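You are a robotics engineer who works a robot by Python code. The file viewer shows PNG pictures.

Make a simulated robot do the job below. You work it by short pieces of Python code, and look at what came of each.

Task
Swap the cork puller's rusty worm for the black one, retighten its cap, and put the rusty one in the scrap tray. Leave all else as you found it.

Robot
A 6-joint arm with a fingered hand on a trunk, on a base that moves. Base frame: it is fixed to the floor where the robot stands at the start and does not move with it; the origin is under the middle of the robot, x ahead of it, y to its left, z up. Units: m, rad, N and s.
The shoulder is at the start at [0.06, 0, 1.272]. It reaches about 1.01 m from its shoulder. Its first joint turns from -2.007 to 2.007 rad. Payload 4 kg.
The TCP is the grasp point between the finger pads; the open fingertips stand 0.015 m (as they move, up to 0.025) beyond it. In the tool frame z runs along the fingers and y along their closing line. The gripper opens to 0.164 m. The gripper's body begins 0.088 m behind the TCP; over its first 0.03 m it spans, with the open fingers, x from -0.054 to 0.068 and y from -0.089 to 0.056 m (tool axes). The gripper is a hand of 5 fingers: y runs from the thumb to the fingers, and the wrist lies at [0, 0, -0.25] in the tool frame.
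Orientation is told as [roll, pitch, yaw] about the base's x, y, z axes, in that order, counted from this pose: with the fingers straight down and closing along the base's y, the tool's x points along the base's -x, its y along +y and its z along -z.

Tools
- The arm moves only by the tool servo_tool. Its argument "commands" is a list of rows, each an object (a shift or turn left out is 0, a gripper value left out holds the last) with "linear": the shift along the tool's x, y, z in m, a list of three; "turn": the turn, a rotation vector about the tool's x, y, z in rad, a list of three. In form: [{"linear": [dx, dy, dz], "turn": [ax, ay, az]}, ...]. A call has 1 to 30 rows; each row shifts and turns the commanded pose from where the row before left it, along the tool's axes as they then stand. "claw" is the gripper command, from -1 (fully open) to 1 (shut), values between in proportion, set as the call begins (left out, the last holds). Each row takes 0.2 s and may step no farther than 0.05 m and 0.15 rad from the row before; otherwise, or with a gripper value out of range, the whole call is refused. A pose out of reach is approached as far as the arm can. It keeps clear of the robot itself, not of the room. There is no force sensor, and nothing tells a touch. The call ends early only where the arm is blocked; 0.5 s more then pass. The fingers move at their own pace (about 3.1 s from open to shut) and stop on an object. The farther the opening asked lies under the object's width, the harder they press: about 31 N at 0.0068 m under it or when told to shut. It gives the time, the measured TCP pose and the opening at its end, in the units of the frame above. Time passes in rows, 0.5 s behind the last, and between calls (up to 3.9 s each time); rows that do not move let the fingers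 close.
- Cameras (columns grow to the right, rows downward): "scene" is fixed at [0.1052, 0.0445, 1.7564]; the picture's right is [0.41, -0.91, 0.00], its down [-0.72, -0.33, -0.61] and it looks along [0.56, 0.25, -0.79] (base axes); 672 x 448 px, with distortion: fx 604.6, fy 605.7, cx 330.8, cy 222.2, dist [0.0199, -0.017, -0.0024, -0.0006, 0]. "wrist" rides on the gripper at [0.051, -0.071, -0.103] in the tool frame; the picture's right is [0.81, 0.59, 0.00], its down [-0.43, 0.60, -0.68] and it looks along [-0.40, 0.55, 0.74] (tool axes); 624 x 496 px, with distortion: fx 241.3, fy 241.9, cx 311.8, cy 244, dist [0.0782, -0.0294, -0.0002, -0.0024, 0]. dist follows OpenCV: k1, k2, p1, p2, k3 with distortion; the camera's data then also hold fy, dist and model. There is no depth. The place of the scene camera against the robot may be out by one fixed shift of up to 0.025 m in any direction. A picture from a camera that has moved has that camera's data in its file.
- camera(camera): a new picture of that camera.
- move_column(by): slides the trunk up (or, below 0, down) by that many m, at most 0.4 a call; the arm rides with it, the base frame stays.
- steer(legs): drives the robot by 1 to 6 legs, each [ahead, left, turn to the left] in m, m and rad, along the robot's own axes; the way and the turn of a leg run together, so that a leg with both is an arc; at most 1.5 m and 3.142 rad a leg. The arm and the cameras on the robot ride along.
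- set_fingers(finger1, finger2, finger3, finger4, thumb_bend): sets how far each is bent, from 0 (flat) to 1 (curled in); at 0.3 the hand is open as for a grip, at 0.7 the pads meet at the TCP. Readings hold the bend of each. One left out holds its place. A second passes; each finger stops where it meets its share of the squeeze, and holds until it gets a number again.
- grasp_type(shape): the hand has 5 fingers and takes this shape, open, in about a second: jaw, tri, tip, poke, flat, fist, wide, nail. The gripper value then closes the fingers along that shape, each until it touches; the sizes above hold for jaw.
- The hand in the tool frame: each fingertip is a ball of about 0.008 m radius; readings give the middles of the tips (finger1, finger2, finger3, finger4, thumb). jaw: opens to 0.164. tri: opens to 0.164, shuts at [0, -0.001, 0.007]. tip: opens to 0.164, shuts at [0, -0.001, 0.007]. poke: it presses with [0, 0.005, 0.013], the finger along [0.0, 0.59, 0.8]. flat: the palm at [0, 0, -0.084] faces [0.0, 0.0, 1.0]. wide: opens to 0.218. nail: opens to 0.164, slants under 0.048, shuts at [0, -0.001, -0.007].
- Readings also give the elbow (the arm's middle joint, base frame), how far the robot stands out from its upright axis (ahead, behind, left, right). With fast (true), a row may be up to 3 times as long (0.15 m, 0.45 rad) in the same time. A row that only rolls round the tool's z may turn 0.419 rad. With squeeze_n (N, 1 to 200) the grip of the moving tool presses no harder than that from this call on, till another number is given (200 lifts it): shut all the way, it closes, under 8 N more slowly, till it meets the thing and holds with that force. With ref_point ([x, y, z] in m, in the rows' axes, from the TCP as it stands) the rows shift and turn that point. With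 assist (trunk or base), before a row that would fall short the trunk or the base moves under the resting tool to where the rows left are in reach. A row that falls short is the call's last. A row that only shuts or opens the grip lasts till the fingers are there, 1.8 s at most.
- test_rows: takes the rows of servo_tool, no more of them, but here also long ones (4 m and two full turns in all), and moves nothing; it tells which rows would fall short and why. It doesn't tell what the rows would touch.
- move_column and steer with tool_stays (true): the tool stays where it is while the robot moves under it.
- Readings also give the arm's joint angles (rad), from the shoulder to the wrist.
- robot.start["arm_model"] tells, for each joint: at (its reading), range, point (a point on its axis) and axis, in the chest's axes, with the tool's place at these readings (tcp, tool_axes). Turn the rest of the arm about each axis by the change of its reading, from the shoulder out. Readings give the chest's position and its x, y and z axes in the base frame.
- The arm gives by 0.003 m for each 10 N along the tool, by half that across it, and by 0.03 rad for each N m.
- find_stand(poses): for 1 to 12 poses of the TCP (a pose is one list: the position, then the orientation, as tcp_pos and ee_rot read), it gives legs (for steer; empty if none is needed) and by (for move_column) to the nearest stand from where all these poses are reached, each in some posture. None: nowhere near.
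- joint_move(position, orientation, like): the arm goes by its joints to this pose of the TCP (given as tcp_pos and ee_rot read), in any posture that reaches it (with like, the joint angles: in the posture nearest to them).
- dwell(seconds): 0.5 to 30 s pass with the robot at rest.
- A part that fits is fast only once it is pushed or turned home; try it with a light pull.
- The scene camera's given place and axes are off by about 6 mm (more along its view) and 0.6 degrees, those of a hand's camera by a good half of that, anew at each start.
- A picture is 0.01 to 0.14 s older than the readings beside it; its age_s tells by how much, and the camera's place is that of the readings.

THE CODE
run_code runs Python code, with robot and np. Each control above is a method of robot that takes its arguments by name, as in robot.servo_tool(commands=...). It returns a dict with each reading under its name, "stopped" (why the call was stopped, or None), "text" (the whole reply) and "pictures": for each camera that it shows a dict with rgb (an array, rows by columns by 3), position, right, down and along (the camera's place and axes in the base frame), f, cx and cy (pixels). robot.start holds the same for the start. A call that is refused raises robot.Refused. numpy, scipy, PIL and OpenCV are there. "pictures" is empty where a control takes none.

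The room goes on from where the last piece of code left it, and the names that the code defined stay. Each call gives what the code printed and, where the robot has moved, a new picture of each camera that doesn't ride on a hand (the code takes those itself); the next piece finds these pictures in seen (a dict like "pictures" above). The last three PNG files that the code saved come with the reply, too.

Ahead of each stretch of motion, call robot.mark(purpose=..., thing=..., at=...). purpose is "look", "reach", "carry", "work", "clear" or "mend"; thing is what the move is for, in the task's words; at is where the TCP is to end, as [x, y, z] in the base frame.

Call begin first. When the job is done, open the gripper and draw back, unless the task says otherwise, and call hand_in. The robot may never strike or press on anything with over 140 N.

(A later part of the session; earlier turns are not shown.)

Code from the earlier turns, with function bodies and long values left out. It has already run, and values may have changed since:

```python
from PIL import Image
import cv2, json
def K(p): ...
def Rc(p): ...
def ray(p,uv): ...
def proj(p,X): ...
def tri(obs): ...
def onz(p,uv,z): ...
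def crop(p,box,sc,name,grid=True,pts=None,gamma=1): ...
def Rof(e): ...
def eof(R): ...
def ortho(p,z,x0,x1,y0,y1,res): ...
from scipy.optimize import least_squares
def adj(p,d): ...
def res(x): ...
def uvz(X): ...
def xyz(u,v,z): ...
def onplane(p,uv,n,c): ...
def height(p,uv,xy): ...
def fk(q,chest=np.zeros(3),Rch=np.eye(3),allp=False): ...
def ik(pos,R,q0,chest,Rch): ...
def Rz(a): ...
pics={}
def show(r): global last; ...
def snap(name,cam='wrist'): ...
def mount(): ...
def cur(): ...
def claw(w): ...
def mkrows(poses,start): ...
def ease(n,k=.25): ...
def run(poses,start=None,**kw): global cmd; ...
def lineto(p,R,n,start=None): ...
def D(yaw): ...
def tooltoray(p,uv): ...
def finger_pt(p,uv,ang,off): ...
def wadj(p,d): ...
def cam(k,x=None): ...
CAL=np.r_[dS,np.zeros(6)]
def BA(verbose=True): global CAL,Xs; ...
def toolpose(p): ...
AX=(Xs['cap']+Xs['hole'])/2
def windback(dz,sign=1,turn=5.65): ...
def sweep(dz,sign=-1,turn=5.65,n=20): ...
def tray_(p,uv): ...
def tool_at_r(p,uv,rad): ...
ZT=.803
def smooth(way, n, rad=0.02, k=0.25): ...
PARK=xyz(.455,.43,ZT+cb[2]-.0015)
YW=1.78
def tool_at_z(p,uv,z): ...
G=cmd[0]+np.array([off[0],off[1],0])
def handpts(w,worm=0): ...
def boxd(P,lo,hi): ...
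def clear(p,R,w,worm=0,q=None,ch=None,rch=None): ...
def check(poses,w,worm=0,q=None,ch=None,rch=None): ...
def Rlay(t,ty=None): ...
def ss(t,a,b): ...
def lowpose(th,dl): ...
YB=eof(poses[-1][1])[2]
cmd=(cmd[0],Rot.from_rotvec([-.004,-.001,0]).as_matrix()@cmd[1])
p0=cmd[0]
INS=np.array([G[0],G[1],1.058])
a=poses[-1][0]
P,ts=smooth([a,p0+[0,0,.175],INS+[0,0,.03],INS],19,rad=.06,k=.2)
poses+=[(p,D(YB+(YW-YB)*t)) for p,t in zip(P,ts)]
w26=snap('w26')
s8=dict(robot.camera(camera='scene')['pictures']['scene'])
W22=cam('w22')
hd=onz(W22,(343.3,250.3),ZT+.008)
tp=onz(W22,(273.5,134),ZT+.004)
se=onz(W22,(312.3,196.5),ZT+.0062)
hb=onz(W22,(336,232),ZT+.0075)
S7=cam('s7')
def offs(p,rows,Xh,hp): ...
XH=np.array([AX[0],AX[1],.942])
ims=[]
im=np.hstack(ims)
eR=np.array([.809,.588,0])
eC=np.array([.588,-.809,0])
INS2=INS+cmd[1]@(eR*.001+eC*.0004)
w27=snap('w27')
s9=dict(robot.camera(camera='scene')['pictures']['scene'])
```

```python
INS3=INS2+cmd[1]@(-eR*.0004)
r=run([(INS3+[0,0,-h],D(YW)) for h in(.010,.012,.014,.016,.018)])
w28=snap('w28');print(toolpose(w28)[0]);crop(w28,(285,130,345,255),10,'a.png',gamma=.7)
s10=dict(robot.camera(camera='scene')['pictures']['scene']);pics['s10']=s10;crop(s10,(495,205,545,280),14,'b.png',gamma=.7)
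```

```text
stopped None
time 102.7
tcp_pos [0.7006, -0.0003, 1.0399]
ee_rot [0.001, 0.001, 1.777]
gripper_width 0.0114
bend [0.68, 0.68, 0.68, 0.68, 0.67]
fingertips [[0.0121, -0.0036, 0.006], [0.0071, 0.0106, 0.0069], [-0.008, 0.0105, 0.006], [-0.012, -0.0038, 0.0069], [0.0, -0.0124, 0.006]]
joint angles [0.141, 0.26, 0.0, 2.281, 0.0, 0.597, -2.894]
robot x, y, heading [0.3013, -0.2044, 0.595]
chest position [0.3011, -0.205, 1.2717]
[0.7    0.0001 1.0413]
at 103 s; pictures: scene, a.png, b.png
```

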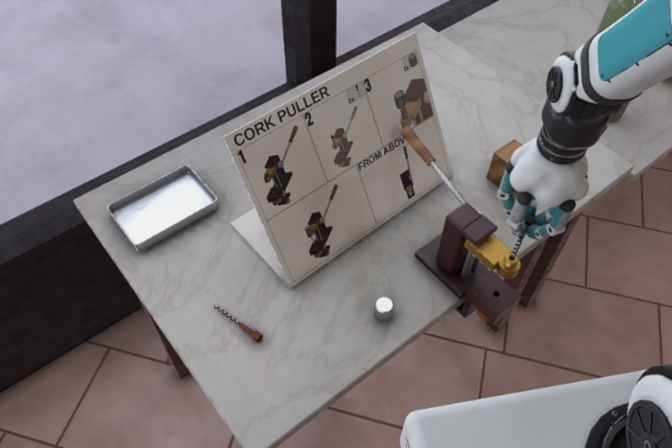

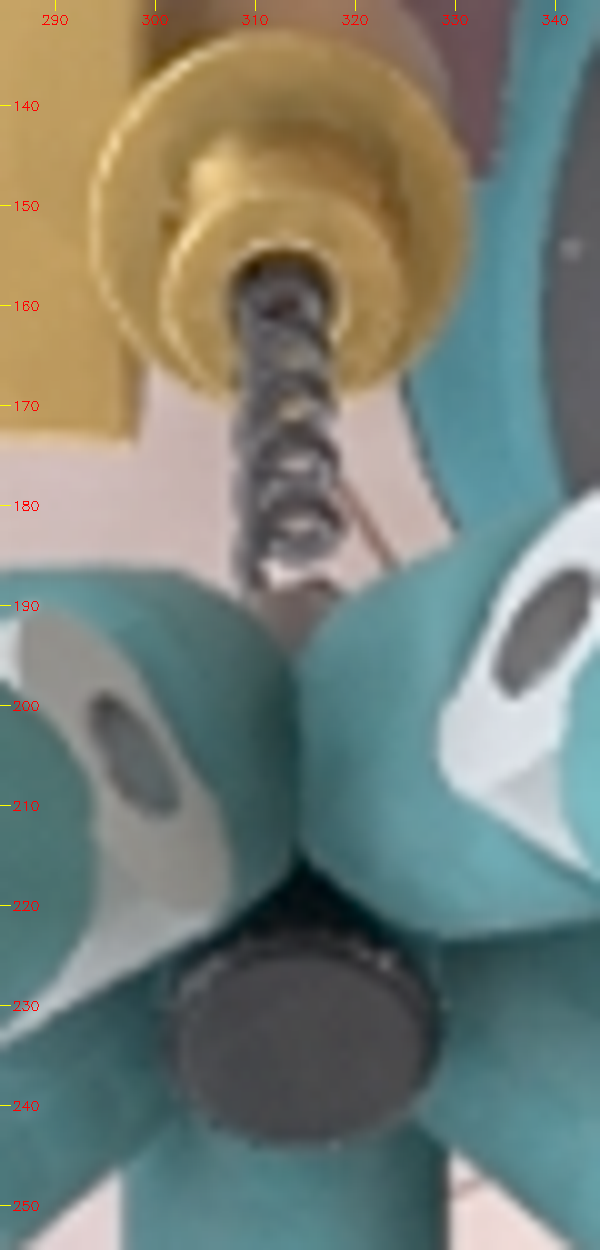

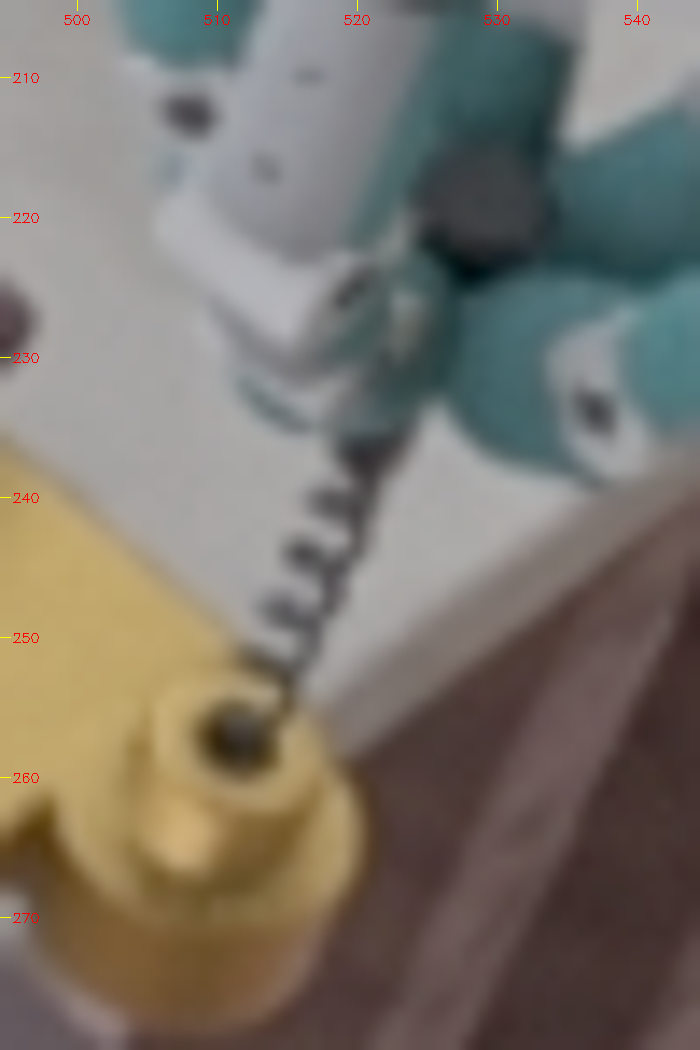

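```python
SEAT=np.array([INS3[0],INS3[1]+.0003,.9535])
r=run(lineto(SEAT+[0,0,.006],D(YW),10)+[(SEAT+[0,0,h],D(YW)) for h in(.003,.001,0)])
w29=snap('w29');print(toolpose(w29)[0]);crop(w29,(250,120,380,280),8,'a.png')
```

```text
stopped None
time 105.5
tcp_pos [0.7003, -0.0007, 0.9574]
ee_rot [0.001, 0.001, 1.777]
gripper_width 0.0114
bend [0.68, 0.68, 0.68, 0.68, 0.67]
fingertips [[0.0119, -0.0049, 0.0059], [0.0085, 0.0103, 0.006], [-0.008, 0.0105, 0.006], [-0.012, -0.0038, 0.0069], [0.0, -0.0124, 0.006]]
joint angles [0.14, 0.485, 0.0, 2.265, 0.003, 0.391, -2.896]
robot x, y, heading [0.3013, -0.2044, 0.595]
chest position [0.3008, -0.2049, 1.2718]
[0.6994 0.0003 0.957 ]
at 106 s; pictures: scene, a.png
```

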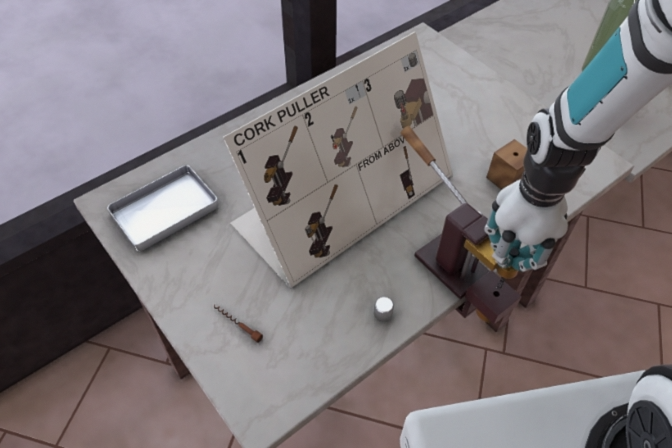

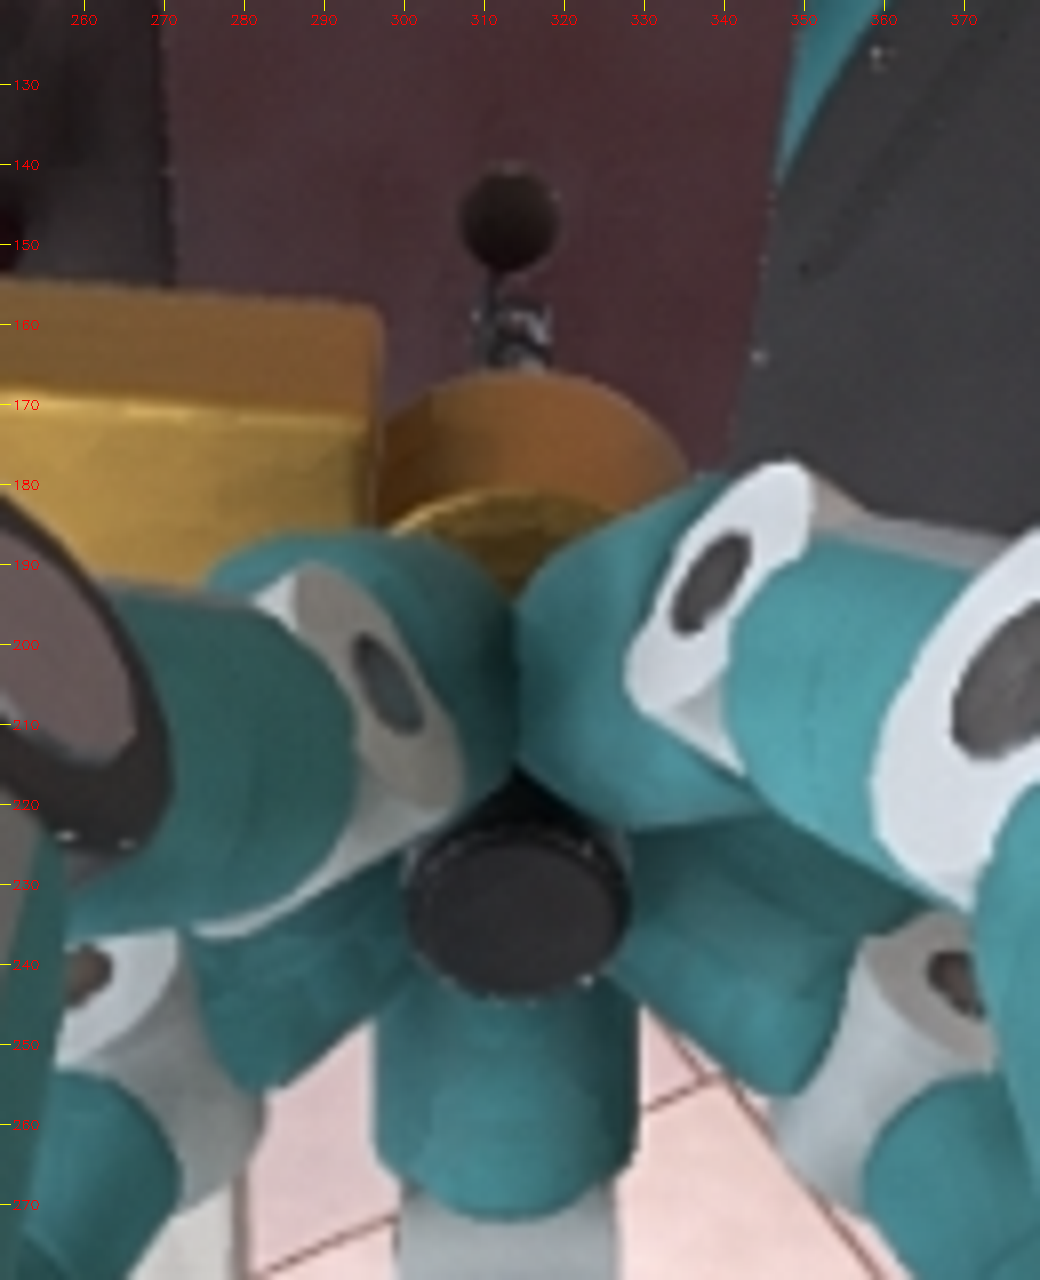

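```python
robot.mark(purpose='clear',thing="black worm",at=(SEAT+[0,0,.032]).tolist())
r=run([(SEAT+[0,0,h],D(YW)) for h in(.002,.003,.008,.018,.0315)],claw=claw(.04))
w30=snap('w30');crop(w30,(250,110,380,270),7,'b.png',gamma=.7)
hovC=np.array([PARK[0],PARK[1]+.001,.865])
P,ts=smooth([cmd[0],cmd[0]+[0,0,.035],hovC+[0,0,.15],hovC],14,rad=.06,k=.2)
poses=[(p,D(YW+(2.15-YW)*t)) for p,t in zip(P,ts)]
check(poses,.052)
robot.mark(purpose='reach',thing="cork puller's cap",at=[float(hovC[0]),float(hovC[1]),.826])
r=run(poses,claw=claw(.052))
w31=snap('w31');print(toolpose(w31)[0]);crop(w31,(250,120,380,280),7,'a.png')
s11=dict(robot.camera(camera='scene')['pictures']['scene']);pics['s11']=s11;crop(s11,(480,235,540,305),14,'c.png',gamma=.7)
```

```text
stopped None
time 106.9
tcp_pos [0.7013, -0.0013, 0.9859]
ee_rot [-0.001, 0.001, 1.777]
gripper_width 0.0411
bend [0.61, 0.61, 0.61, 0.6, 0.6]
fingertips [[0.0258, -0.0076, 0.0062], [0.0158, 0.0218, 0.0062], [-0.015, 0.0226, 0.0065], [-0.0272, -0.009, 0.0058], [0.0, -0.0281, 0.0064]]
joint angles [0.141, 0.401, 0.0, 2.279, 0.0, 0.459, -2.894]
robot x, y, heading [0.3013, -0.2044, 0.595]
chest position [0.3011, -0.205, 1.2717]
{'table': 0.045, 'column': 0.0305, 'lever': 0.0602, 'carr': 0.0345, 'cap': 0.017, 'block': 0.2312, 'card': 0.1059} ikerr 0.0
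qmin [-0.3368  0.3217  0.      2.0802 -0.0012  0.2735 -2.9087] 
qmax [ 0.1387  0.7889  0.      2.2819 -0.      0.5547 -2.6731] 
qend [-0.3368  0.7889  0.      2.0802 -0.      0.2735 -2.7889] 
maxstep [0.0737 0.0779 0.     0.0286 0.0002 0.0591 0.0428]
14 rows 0.0288151213279203 0.030760095011876685
stopped None
time 110.2
tcp_pos [0.6039, 0.1681, 0.8652]
ee_rot [-0.005, -0.002, 2.148]
gripper_width 0.053
bend [0.57, 0.57, 0.58, 0.57, 0.57]
fingertips [[0.0319, -0.0097, 0.0064], [0.0198, 0.0272, 0.0063], [-0.0205, 0.0273, 0.0063], [-0.0319, -0.0099, 0.0068], [0.0, -0.0346, 0.0061]]
joint angles [-0.335, 0.778, 0.0, 2.091, 0.009, 0.267, -2.796]
robot x, y, heading [0.3013, -0.2044, 0.595]
chest position [0.3014, -0.2026, 1.2718]
[0.6029 0.1694 0.8665]
at 110 s; pictures: scene, b.png, a.png, c.png
```

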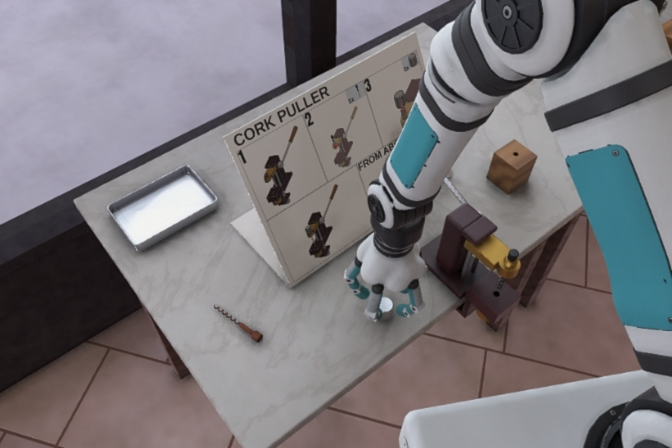

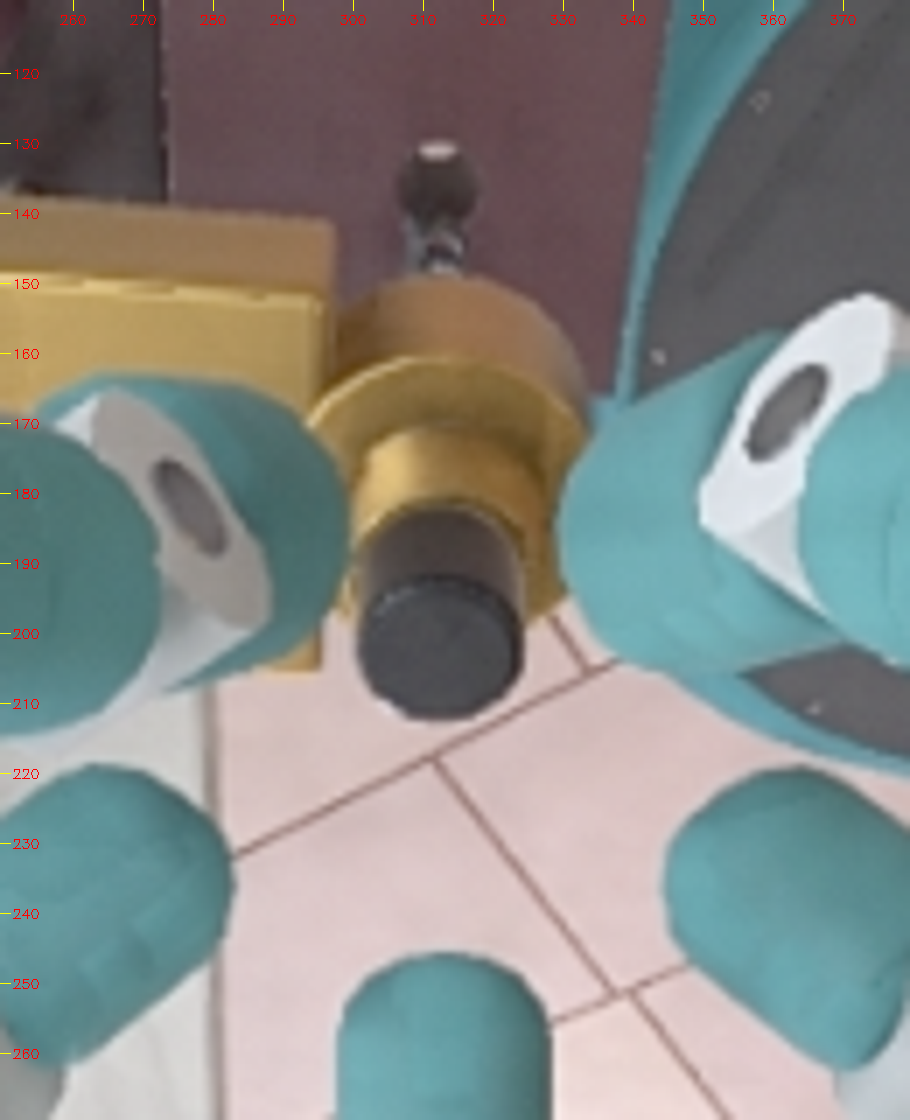

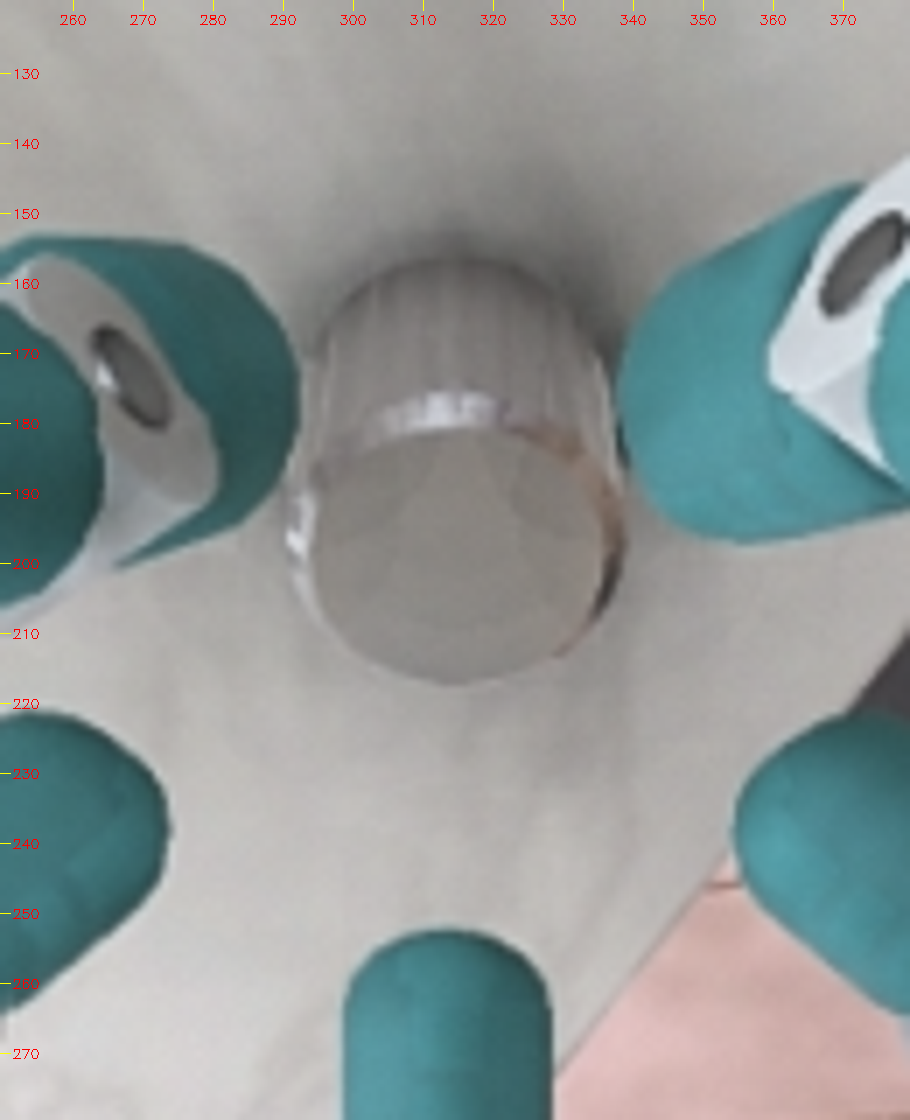

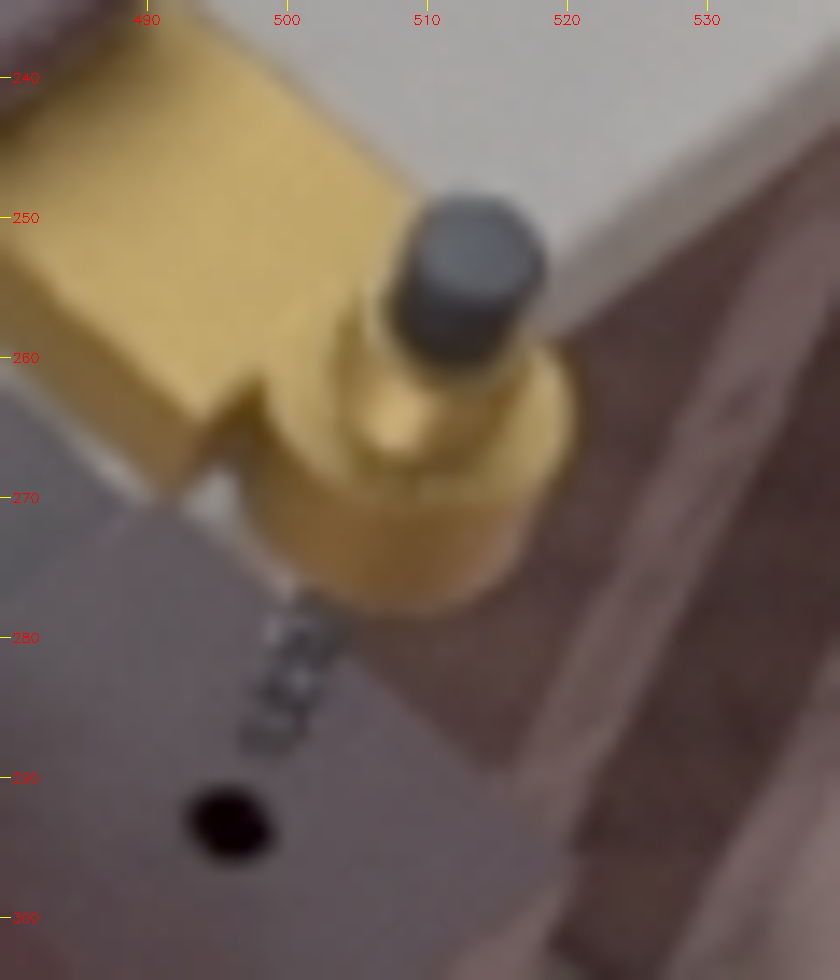

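```python
c=tool_at_z(w31,(314.7,198.7),.033);print(c)
GC=cmd[0]+cmd[1]@np.array([c[0],c[1],.0395]);print(GC)
r=run(lineto(GC,D(2.15),6),claw=claw(.046))
r=robot.servo_tool(commands=[{'linear':[0,0,0]}],claw=1,squeeze_n=200);show(r)
w32=snap('w32');crop(w32,(250,140,380,280),7,'b.png')
print(tool_at_r(w32,(314.5,240.5),0))
OV=np.array([SEAT[0]-.0003,SEAT[1],.985])
P,ts=smooth([cmd[0],cmd[0]+[0,0,.195],OV+[0,0,.035],OV],17,rad=.06,k=.2)
poses=[(p,D(2.15+(YW-2.15)*t)) for p,t in zip(P,ts)]
check(poses[3:],.027)
if .02<r['gripper_width']<.035:
    robot.mark(purpose='carry',thing="cork puller's cap",at=[float(OV[0]),float(OV[1]),.961])
    r=run(poses)
    w33=snap('w33');print(toolpose(w33)[0]);crop(w33,(250,120,380,280),8,'a.png')
    s12=dict(robot.camera(camera='scene')['pictures']['scene']);pics['s12']=s12;crop(s12,(480,215,550,305),12,'c.png',gamma=.7)
```

```text
[ 0.0012 -0.0009  0.033 ]
[0.6045 0.1685 0.8255]
stopped None
time 111.7
tcp_pos [0.6061, 0.1697, 0.8265]
ee_rot [-0.005, -0.004, 2.146]
gripper_width 0.0463
bend [0.59, 0.59, 0.59, 0.59, 0.58]
fingertips [[0.0288, -0.0085, 0.0062], [0.0185, 0.0247, 0.0066], [-0.0181, 0.0256, 0.0067], [-0.0295, -0.0098, 0.0054], [0.0003, -0.031, 0.0059]]
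joint angles [-0.332, 0.888, 0.0, 2.035, 0.01, 0.211, -2.801]
robot x, y, heading [0.3013, -0.2044, 0.595]
chest position [0.3015, -0.2025, 1.2718]
stopped None
time 113.5
tcp_pos [0.606, 0.1696, 0.8264]
ee_rot [-0.005, -0.004, 2.146]
gripper_width 0.0254
bend [0.65, 0.64, 0.64, 0.65, 0.64]
fingertips [[0.0178, -0.0051, 0.0062], [0.0131, 0.0164, 0.0063], [-0.0128, 0.0179, 0.0049], [-0.0186, -0.0056, 0.0065], [-0.0001, -0.017, 0.005]]
joint angles [-0.332, 0.888, 0.0, 2.035, 0.01, 0.209, -2.801]
robot x, y, heading [0.3013, -0.2044, 0.595]
chest position [0.3015, -0.2025, 1.2718]
[-0.0001 -0.     -0.0065]
{'table': 0.0798, 'column': 0.03, 'lever': 0.0631, 'carr': 0.025, 'cap': 0.0489, 'block': 0.2361, 'card': 0.1341} ikerr 0.0
qmin [-0.3335  0.3181  0.      2.1145 -0.0012  0.334  -2.9105] 
qmax [ 0.1384  0.6941  0.      2.2825 -0.      0.5642 -2.6495] 
qend [ 0.1384  0.4105  0.      2.275  -0.0012  0.4571 -2.8931] 
maxstep [0.0685 0.0722 0.     0.0264 0.0002 0.0562 0.0429]
14 rows 0.07433637477473433 0.07054387383744458
stopped None
time 117.3
tcp_pos [0.7012, -0.0005, 0.9846]
ee_rot [-0.006, 0.0, 1.776]
gripper_width 0.0254
bend [0.65, 0.64, 0.64, 0.65, 0.64]
fingertips [[0.0183, -0.006, 0.0062], [0.0119, 0.0164, 0.006], [-0.0131, 0.0177, 0.0058], [-0.0186, -0.0056, 0.0065], [0.0004, -0.0182, 0.0058]]
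joint angles [0.14, 0.403, 0.0, 2.283, 0.0, 0.45, -2.892]
robot x, y, heading [0.3013, -0.2044, 0.595]
chest position [0.3021, -0.2044, 1.2704]
[ 0.7005 -0.0008  0.9848]
at 117 s; pictures: scene, b.png, a.png, c.png
```

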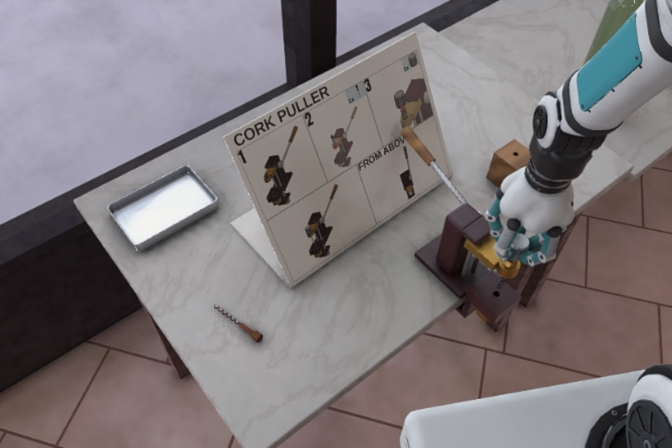

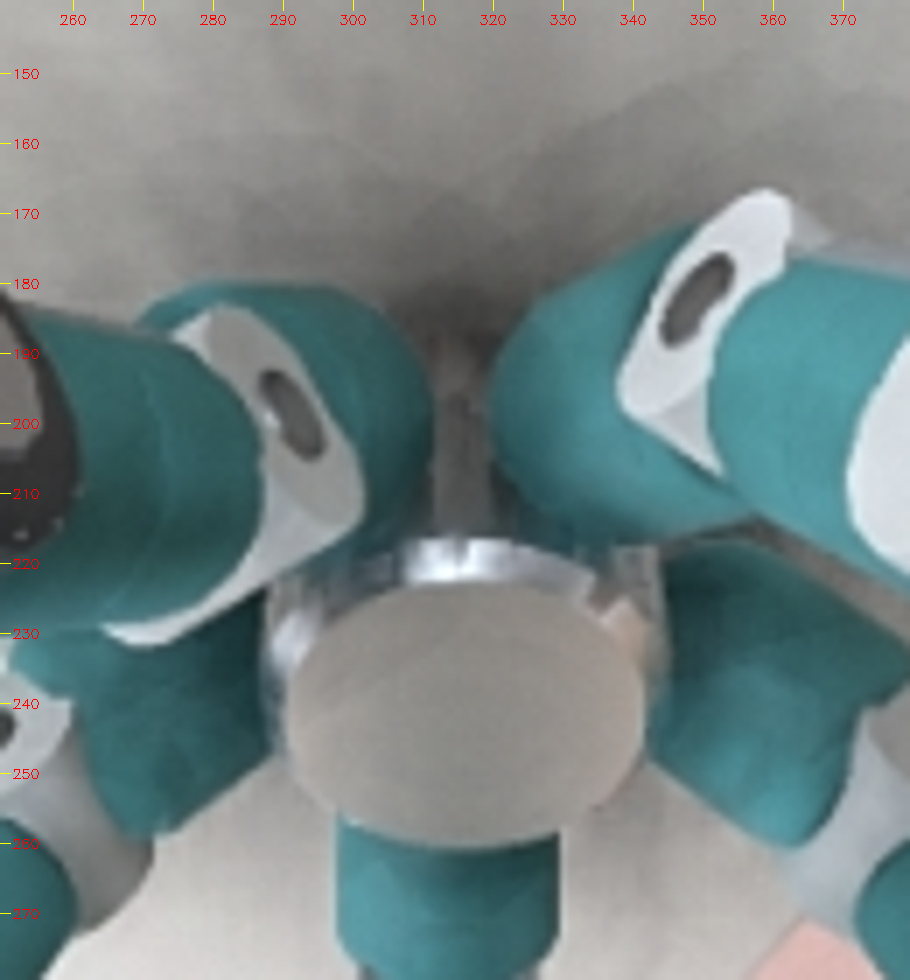

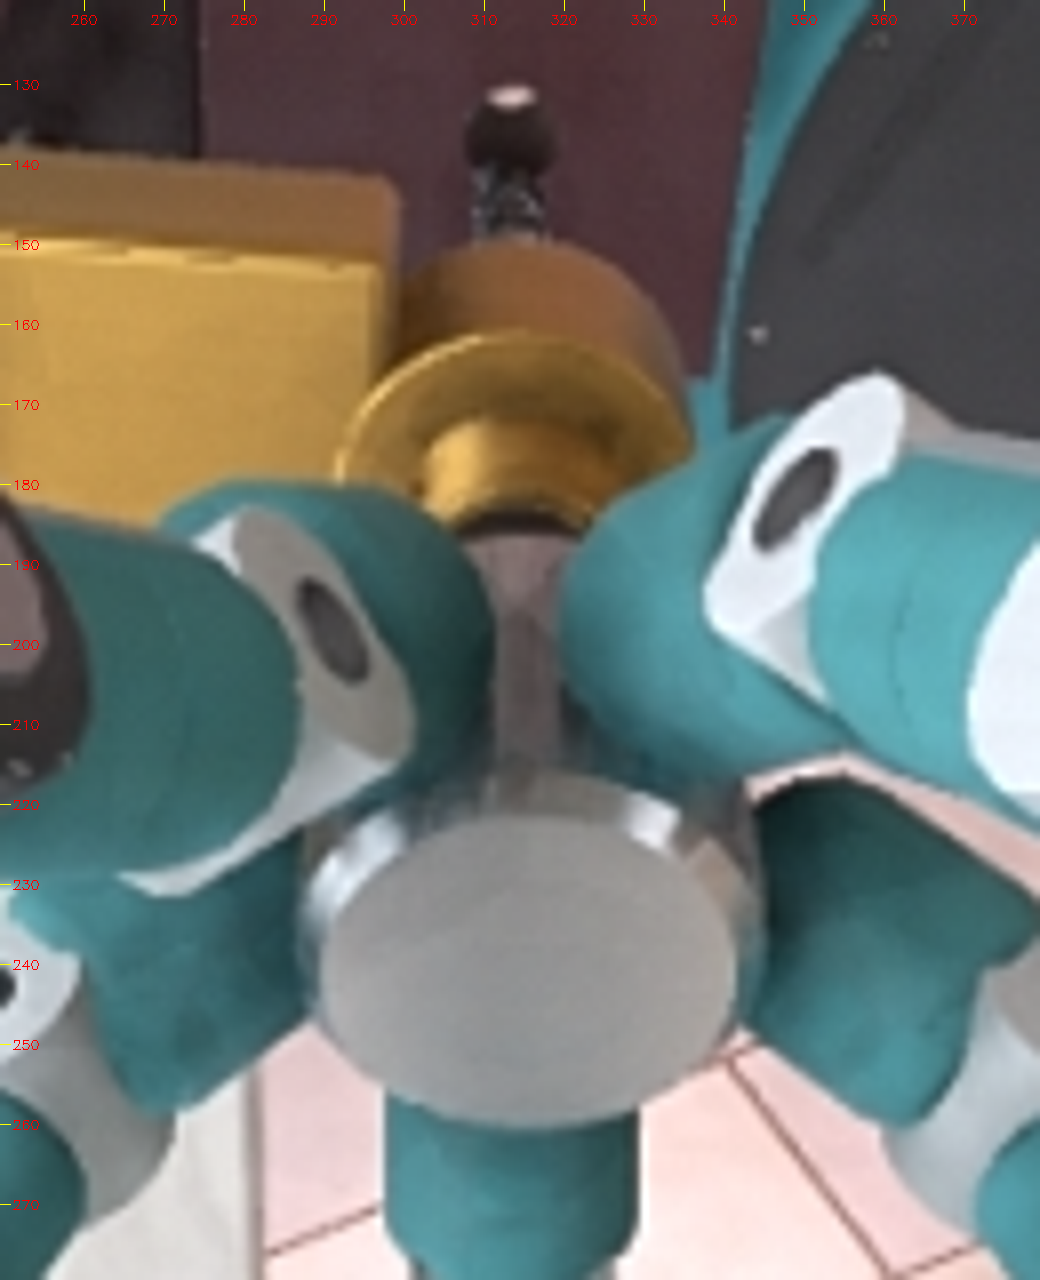

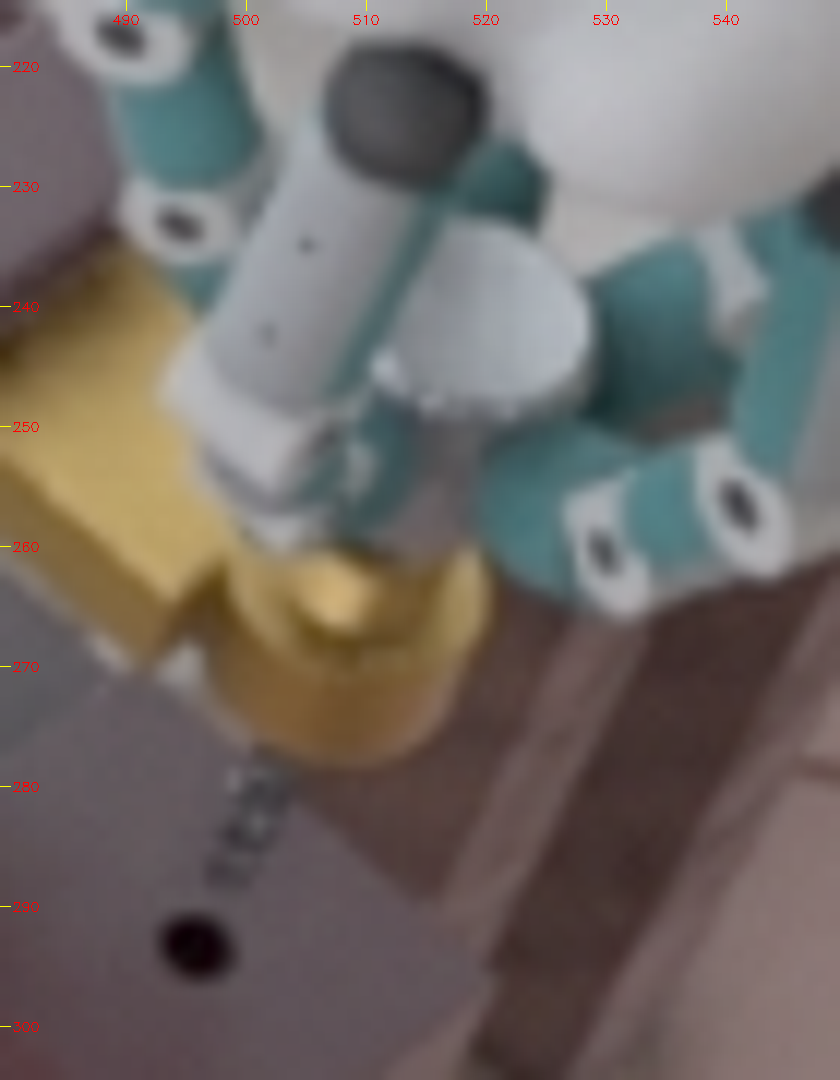

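```python
ON=OV+cmd[1]@np.array([-.0012,.0004,0]);ON[2]=.959
r=run([(np.r_[ON[:2],z],D(YW)) for z in(.982,.977,.971,.966,.9625,.960,.959,.959)])
w34=snap('w34');print(toolpose(w34)[0]);crop(w34,(250,120,380,280),8,'a.png')
```

```text
stopped None
time 119.0
tcp_pos [0.6999, 0.0017, 0.9682]
ee_rot [-0.014, 0.0, 1.774]
gripper_width 0.0267
bend [0.66, 0.64, 0.64, 0.65, 0.64]
fingertips [[0.0175, -0.0052, 0.0052], [0.0115, 0.017, 0.0059], [-0.0129, 0.0181, 0.005], [-0.0194, -0.0053, 0.0063], [0.0, -0.017, 0.0054]]
joint angles [0.133, 0.454, 0.0, 2.274, -0.007, 0.401, -2.878]
robot x, y, heading [0.3012, -0.2044, 0.595]
chest position [0.2996, -0.2053, 1.2717]
[0.6996 0.0021 0.9673]
at 119 s; pictures: scene, a.png
```

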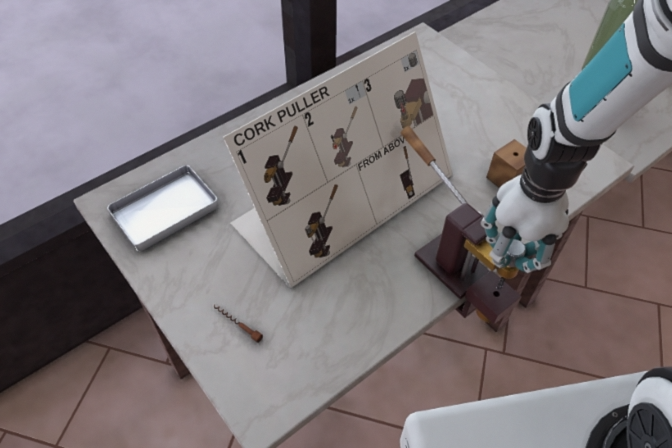

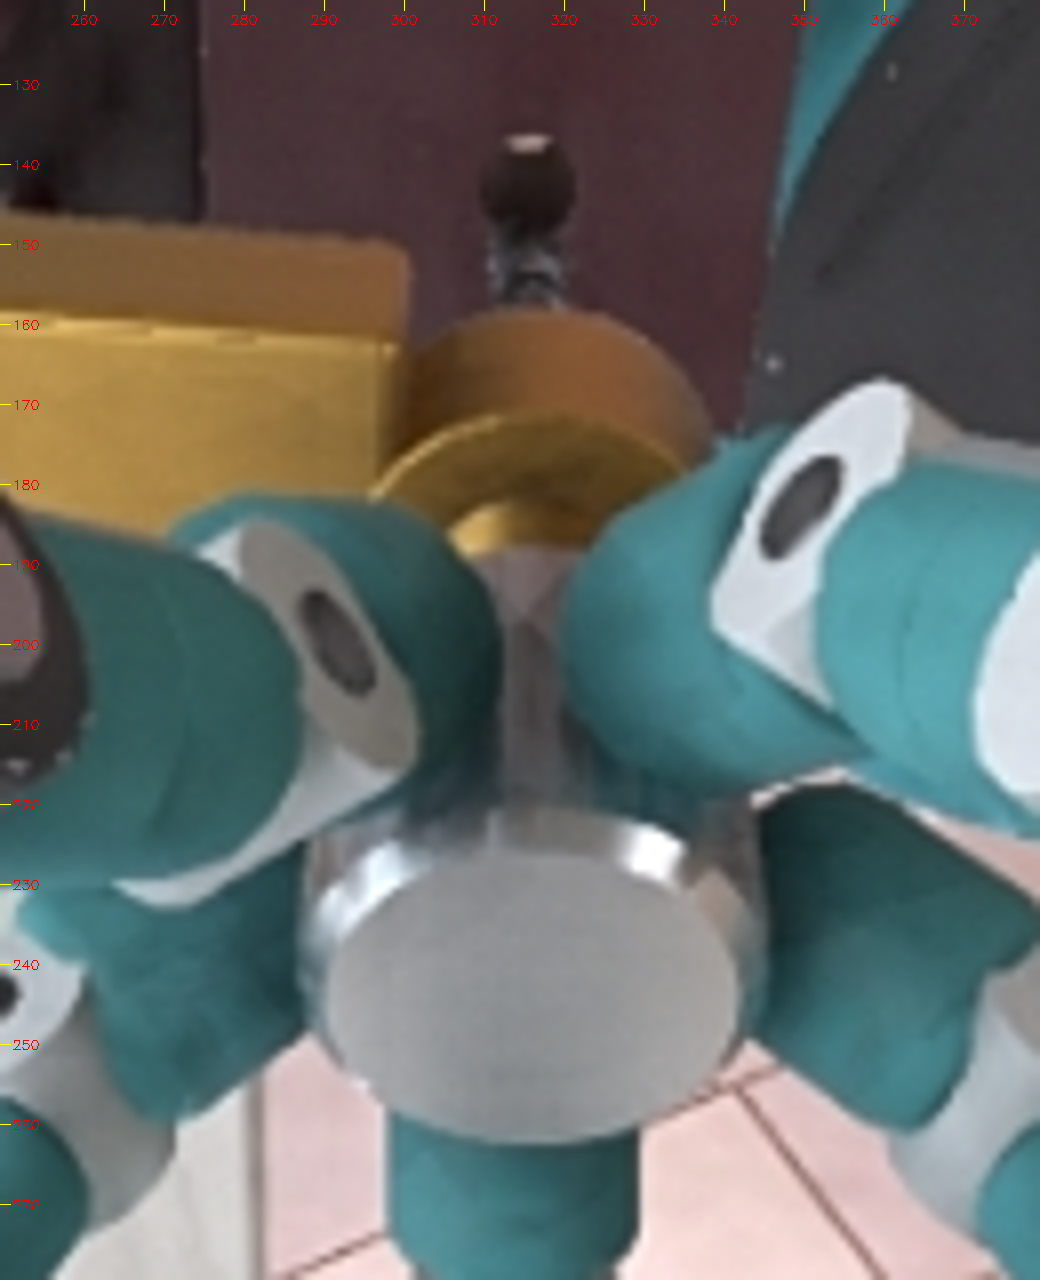

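```python
def ringfit(k,v0,u0=314):
    g=pics[k]['rgb'].astype(float);return g[int(v0)-3:int(v0)+4,int(u0)-1:int(u0)+2,1].mean(1).round()
data={'w4':(314.5,182.7,None),'w13':(313.5,178.3,(313,145.6)),'w15':(313.5,174,(312.3,143.7)),'w17':(313,158.8,(312.4,135.3)),'w18':(315.5,179.7,(314.2,146.2)),'w29':(314.2,180.7,(313,146.9)),'w30':(312.7,160.3,(312,136.2)),'w33':(314,160.7,(313.2,136.3)),'w34':(316.5,171,(315.5,142.8))}
for k,(u,v,h) in data.items():
    p=pics[k];z=(toolpose(p)[0][2]+p['tcp'][2])/2
    X=tool_at_z(p,(u,v),z-.9293)-eC*.018
    Hh=tool_at_z(p,h,z-.832) if h else np.zeros(3)
    print(k,round(z,4),'ring R,C',round(X@eR*1e3,2),round(X@eC*1e3,2),'hole',round(Hh@eR*1e3,2),round(Hh@eC*1e3,2),ringfit(k,v,u))
for k,uv in dict(w4=(314.3,185.5),w13=(313.7,185.1),w15=(314.5,186),w33=(315.5,186.2),w34=(316,187.7)).items():
    X=tool_at_z(pics[k],uv,.023)-eC*.016;print(k,'cap bottom R,C',X@eR*1e3,X@eC*1e3)
crop(w34,(285,150,350,200),16,'a.png',gamma=.8)
crop(seen['scene'],(480,215,550,305),12,'b.png',gamma=.7)
```

```text
w4 0.9551 ring R,C -0.0 -1.41 hole 0.0 0.0 [ 46.  46.  44.  43.  89. 105.  47.]
w13 0.9615 ring R,C -0.54 -1.92 hole -0.11 -0.82 [83. 84. 87. 80. 58. 49. 50.]
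w15 0.9665 ring R,C -0.5 -1.62 hole -0.75 -0.92 [ 92.  89.  92.  95. 100.  87.  81.]
w17 0.9846 ring R,C -0.73 0.17 hole -0.59 0.61 [90. 86. 85. 88. 95. 89. 85.]
w18 0.9568 ring R,C 0.59 -0.41 hole 0.97 0.38 [82. 82. 83. 86. 93. 82. 67.]
w29 0.9572 ring R,C -0.16 -1.24 hole -0.14 -0.4 [80. 80. 80. 84. 89. 71. 62.]
w30 0.9859 ring R,C -0.91 -1.4 hole -0.98 -0.68 [ 79.  78.  79.  87. 100.  79.  78.]
w33 0.9847 ring R,C -0.04 -1.15 hole 0.23 -0.36 [ 89.  87.  87.  87. 107. 108.  99.]
w34 0.9678 ring R,C 1.35 -0.27 hole 2.34 -0.52 [80. 80. 81. 86. 83. 72. 72.]
w4 cap bottom R,C -0.1429394259757046 0.33062913325619836
w13 cap bottom R,C -0.493532110516496 0.5816248253953044
w15 cap bottom R,C -0.02250790964106015 0.013522952837633924
w33 cap bottom R,C 0.559865748455191 -0.10964384340534217
w34 cap bottom R,C 0.8682194867189055 -1.0689567799189588
at 119 s; pictures: a.png, b.png
```

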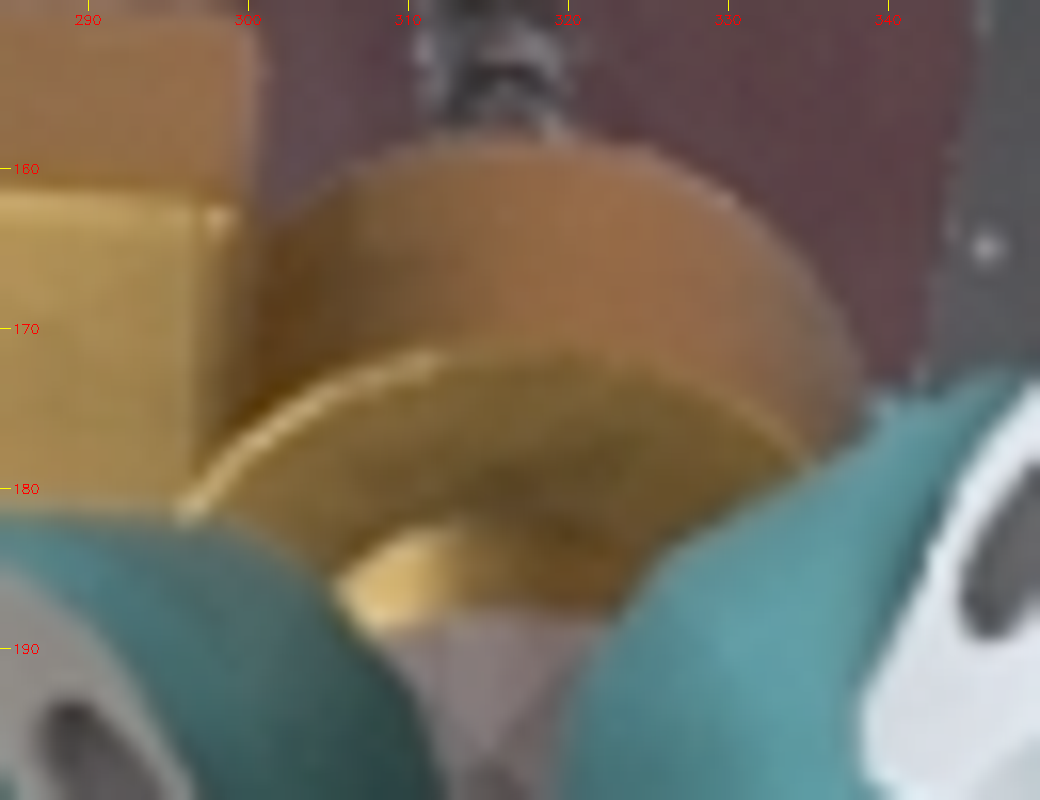

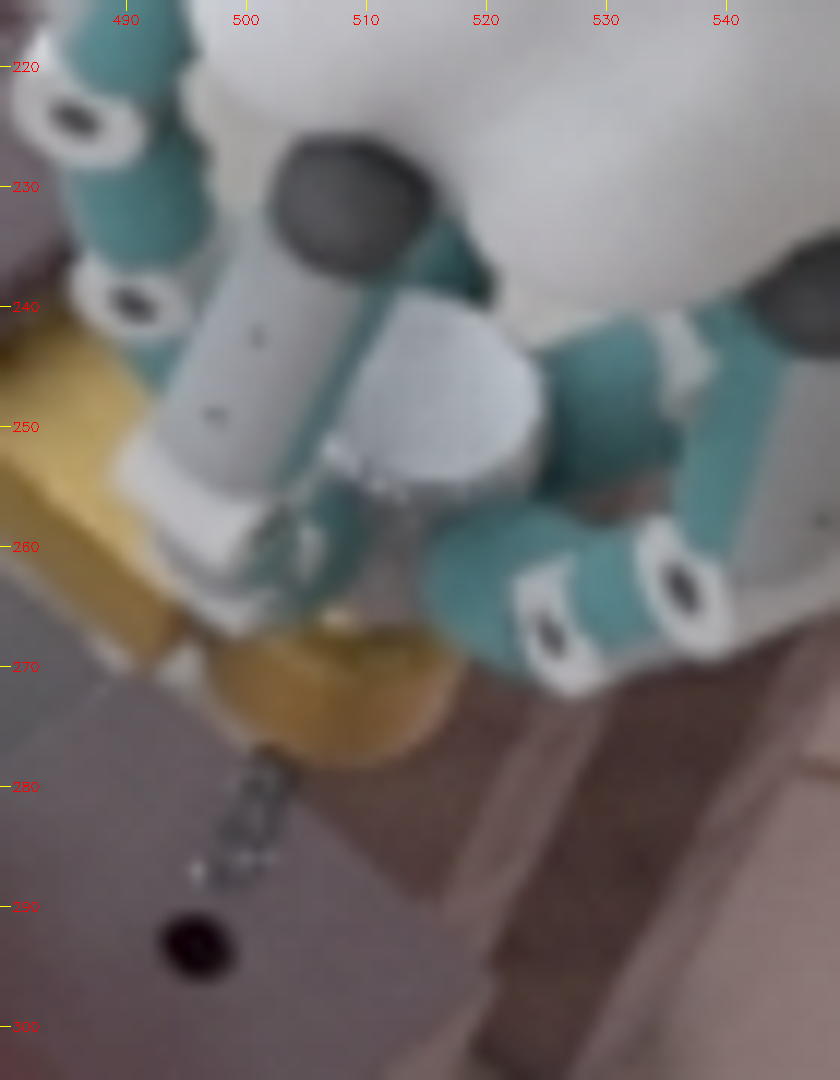

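```python
ON2=ON+cmd[1]@(eC*.0017+eR*.0002)
robot.mark(purpose='mend',thing="cork puller's cap",at=[float(ON2[0]),float(ON2[1]),.961])
r=run([(np.r_[ON[:2],.965],D(YW)),(np.r_[ON[:2],.969],D(YW)),(np.r_[ON2[:2],.970],D(YW)),(np.r_[ON2[:2],.970],D(YW))])
w35=snap('w35');print(toolpose(w35)[0]);crop(w35,(270,130,360,275),9,'a.png',gamma=.8)
```

```text
stopped None
time 120.0
tcp_pos [0.7011, 0.0008, 0.9693]
ee_rot [-0.001, -0.005, 1.774]
gripper_width 0.0267
bend [0.66, 0.64, 0.64, 0.65, 0.64]
fingertips [[0.0175, -0.0052, 0.0052], [0.0125, 0.0173, 0.0062], [-0.0129, 0.0181, 0.005], [-0.0194, -0.0053, 0.0063], [0.0, -0.017, 0.0054]]
joint angles [0.141, 0.445, 0.0, 2.274, 0.012, 0.419, -2.904]
robot x, y, heading [0.3014, -0.2044, 0.595]
chest position [0.3016, -0.204, 1.271]
[0.7006 0.0012 0.9697]
at 120 s; pictures: scene, a.png
```

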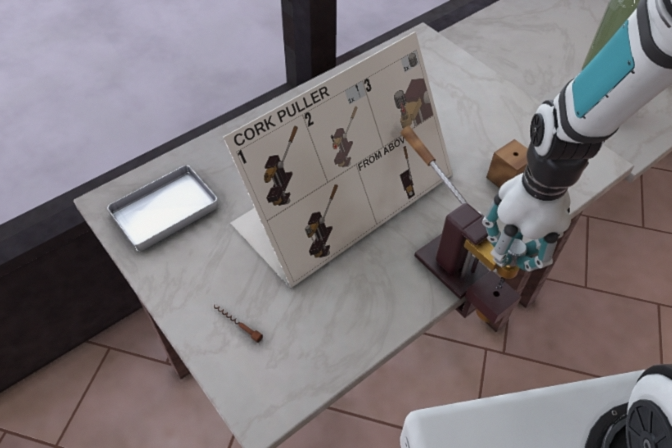

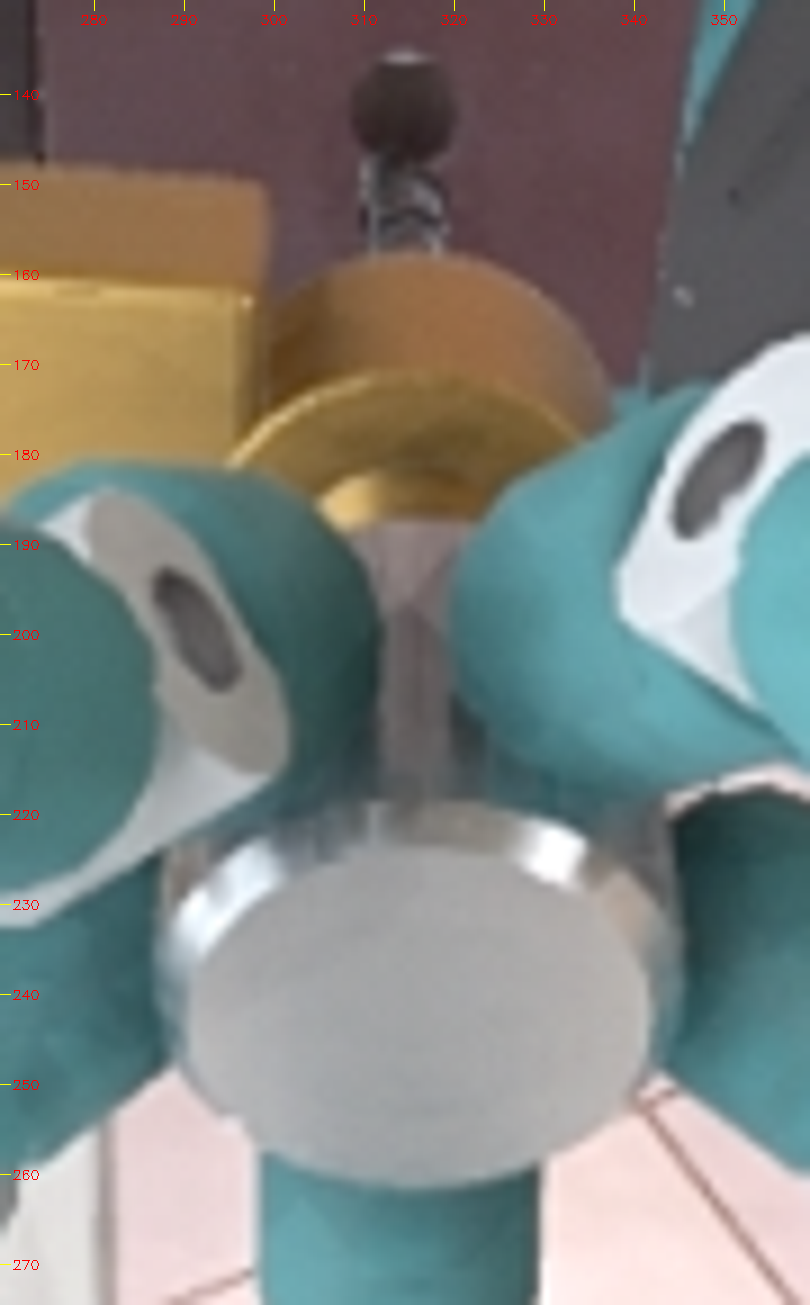

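```python
k='w35';p=pics[k];z=(toolpose(p)[0][2]+p['tcp'][2])/2
X=tool_at_z(p,(315.2,170.4),z-.9293)-eC*.018;Hh=tool_at_z(p,(314.5,141.3),z-.832)
print(z,'ring',X@eR*1e3,X@eC*1e3,'hole',Hh@eR*1e3,Hh@eC*1e3,ringfit(k,170.4,315))
def capfit(k,top,ub,vb):
    # top flat ellipse: (uL,uR,vN,vF), near bottom edge
    p=pics[k];P=wadj(p,CAL[6:12]);t,R=toolpose(p)
    def model(x):
        c=eR*x[0]+eC*x[1]+np.array([0,0,x[2]]);n=np.array([0,0,1.])+eC*x[3];n/=np.linalg.norm(n);e2=np.cross(n,eR);e2*=np.sign(e2@eC)
        a=np.linspace(0,2*np.pi,180);circ=c+RT*(np.outer(np.cos(a),eR)+np.outer(np.sin(a),e2))
        uv=proj(P,t+circ@R.T);b=proj(P,t+R@(c+n*HC+e2*.016))[0]
        return np.array([uv[:,0].min(),uv[:,0].max(),uv[:,1].min(),uv[:,1].max(),b[1]]),c+n*HC
    o=least_squares(lambda x:np.r_[(model(x)[0]-[*top,vb]),(x[2]+.0068)/.004],[0,0,-.0065,0],x_scale=.001)
    b=model(o.x)[1];print(k,'top R,C,z',o.x[:3]*1e3,'tilt',round(np.degrees(o.x[3]),2),'bottom R,C',round(b@eR*1e3,2),round(b@eC*1e3,2),o.fun)
RT=.0139;HC=.0295
capfit('w13',(288,339.2,220.2,259.3),313.7,185.1);capfit('w15',(289,340.2,221,260),314.5,186)
capfit('w33',(289.7,341.7,221.2,260.5),315.5,186.2);capfit('w34',(290.3,342,225.7,262.3),316,187.7);capfit('w35',(290,341.8,223.3,261.6),316,187.2)
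```

```text
0.9694932941870167 ring 0.5740471230513975 -0.7137325071527338 hole 1.3807037959732078 0.2264282821920767 [85. 85. 85. 86. 94. 89. 81.]
w13 top R,C,z [-0.5664  0.2426 -7.162 ] tilt 1.34 bottom R,C -0.57 0.93 [-0.522   0.5228  0.1211 -0.5087  0.3569 -0.0905]
w15 top R,C,z [-0.0316 -0.1855 -7.2767] tilt 1.16 bottom R,C -0.03 0.41 [-0.48    0.4793  0.1124 -0.4835  0.3398 -0.1192]
w33 top R,C,z [ 0.5312  0.3128 -8.1445] tilt 0.88 bottom R,C 0.53 0.76 [-0.2793  0.2787  0.0828 -0.4029  0.2737 -0.3361]
w34 top R,C,z [ 0.7922 -1.4242 -8.6616] tilt 4.02 bottom R,C 0.79 0.64 [-0.2765  0.2758  0.0555 -0.4422  0.3259 -0.4654]
w35 top R,C,z [ 0.6489 -0.5716 -8.3983] tilt 1.96 bottom R,C 0.65 0.44 [-0.2983  0.2976  0.078  -0.4427  0.3107 -0.3996]
at 120 s; pictures: none, as the robot has not moved
```

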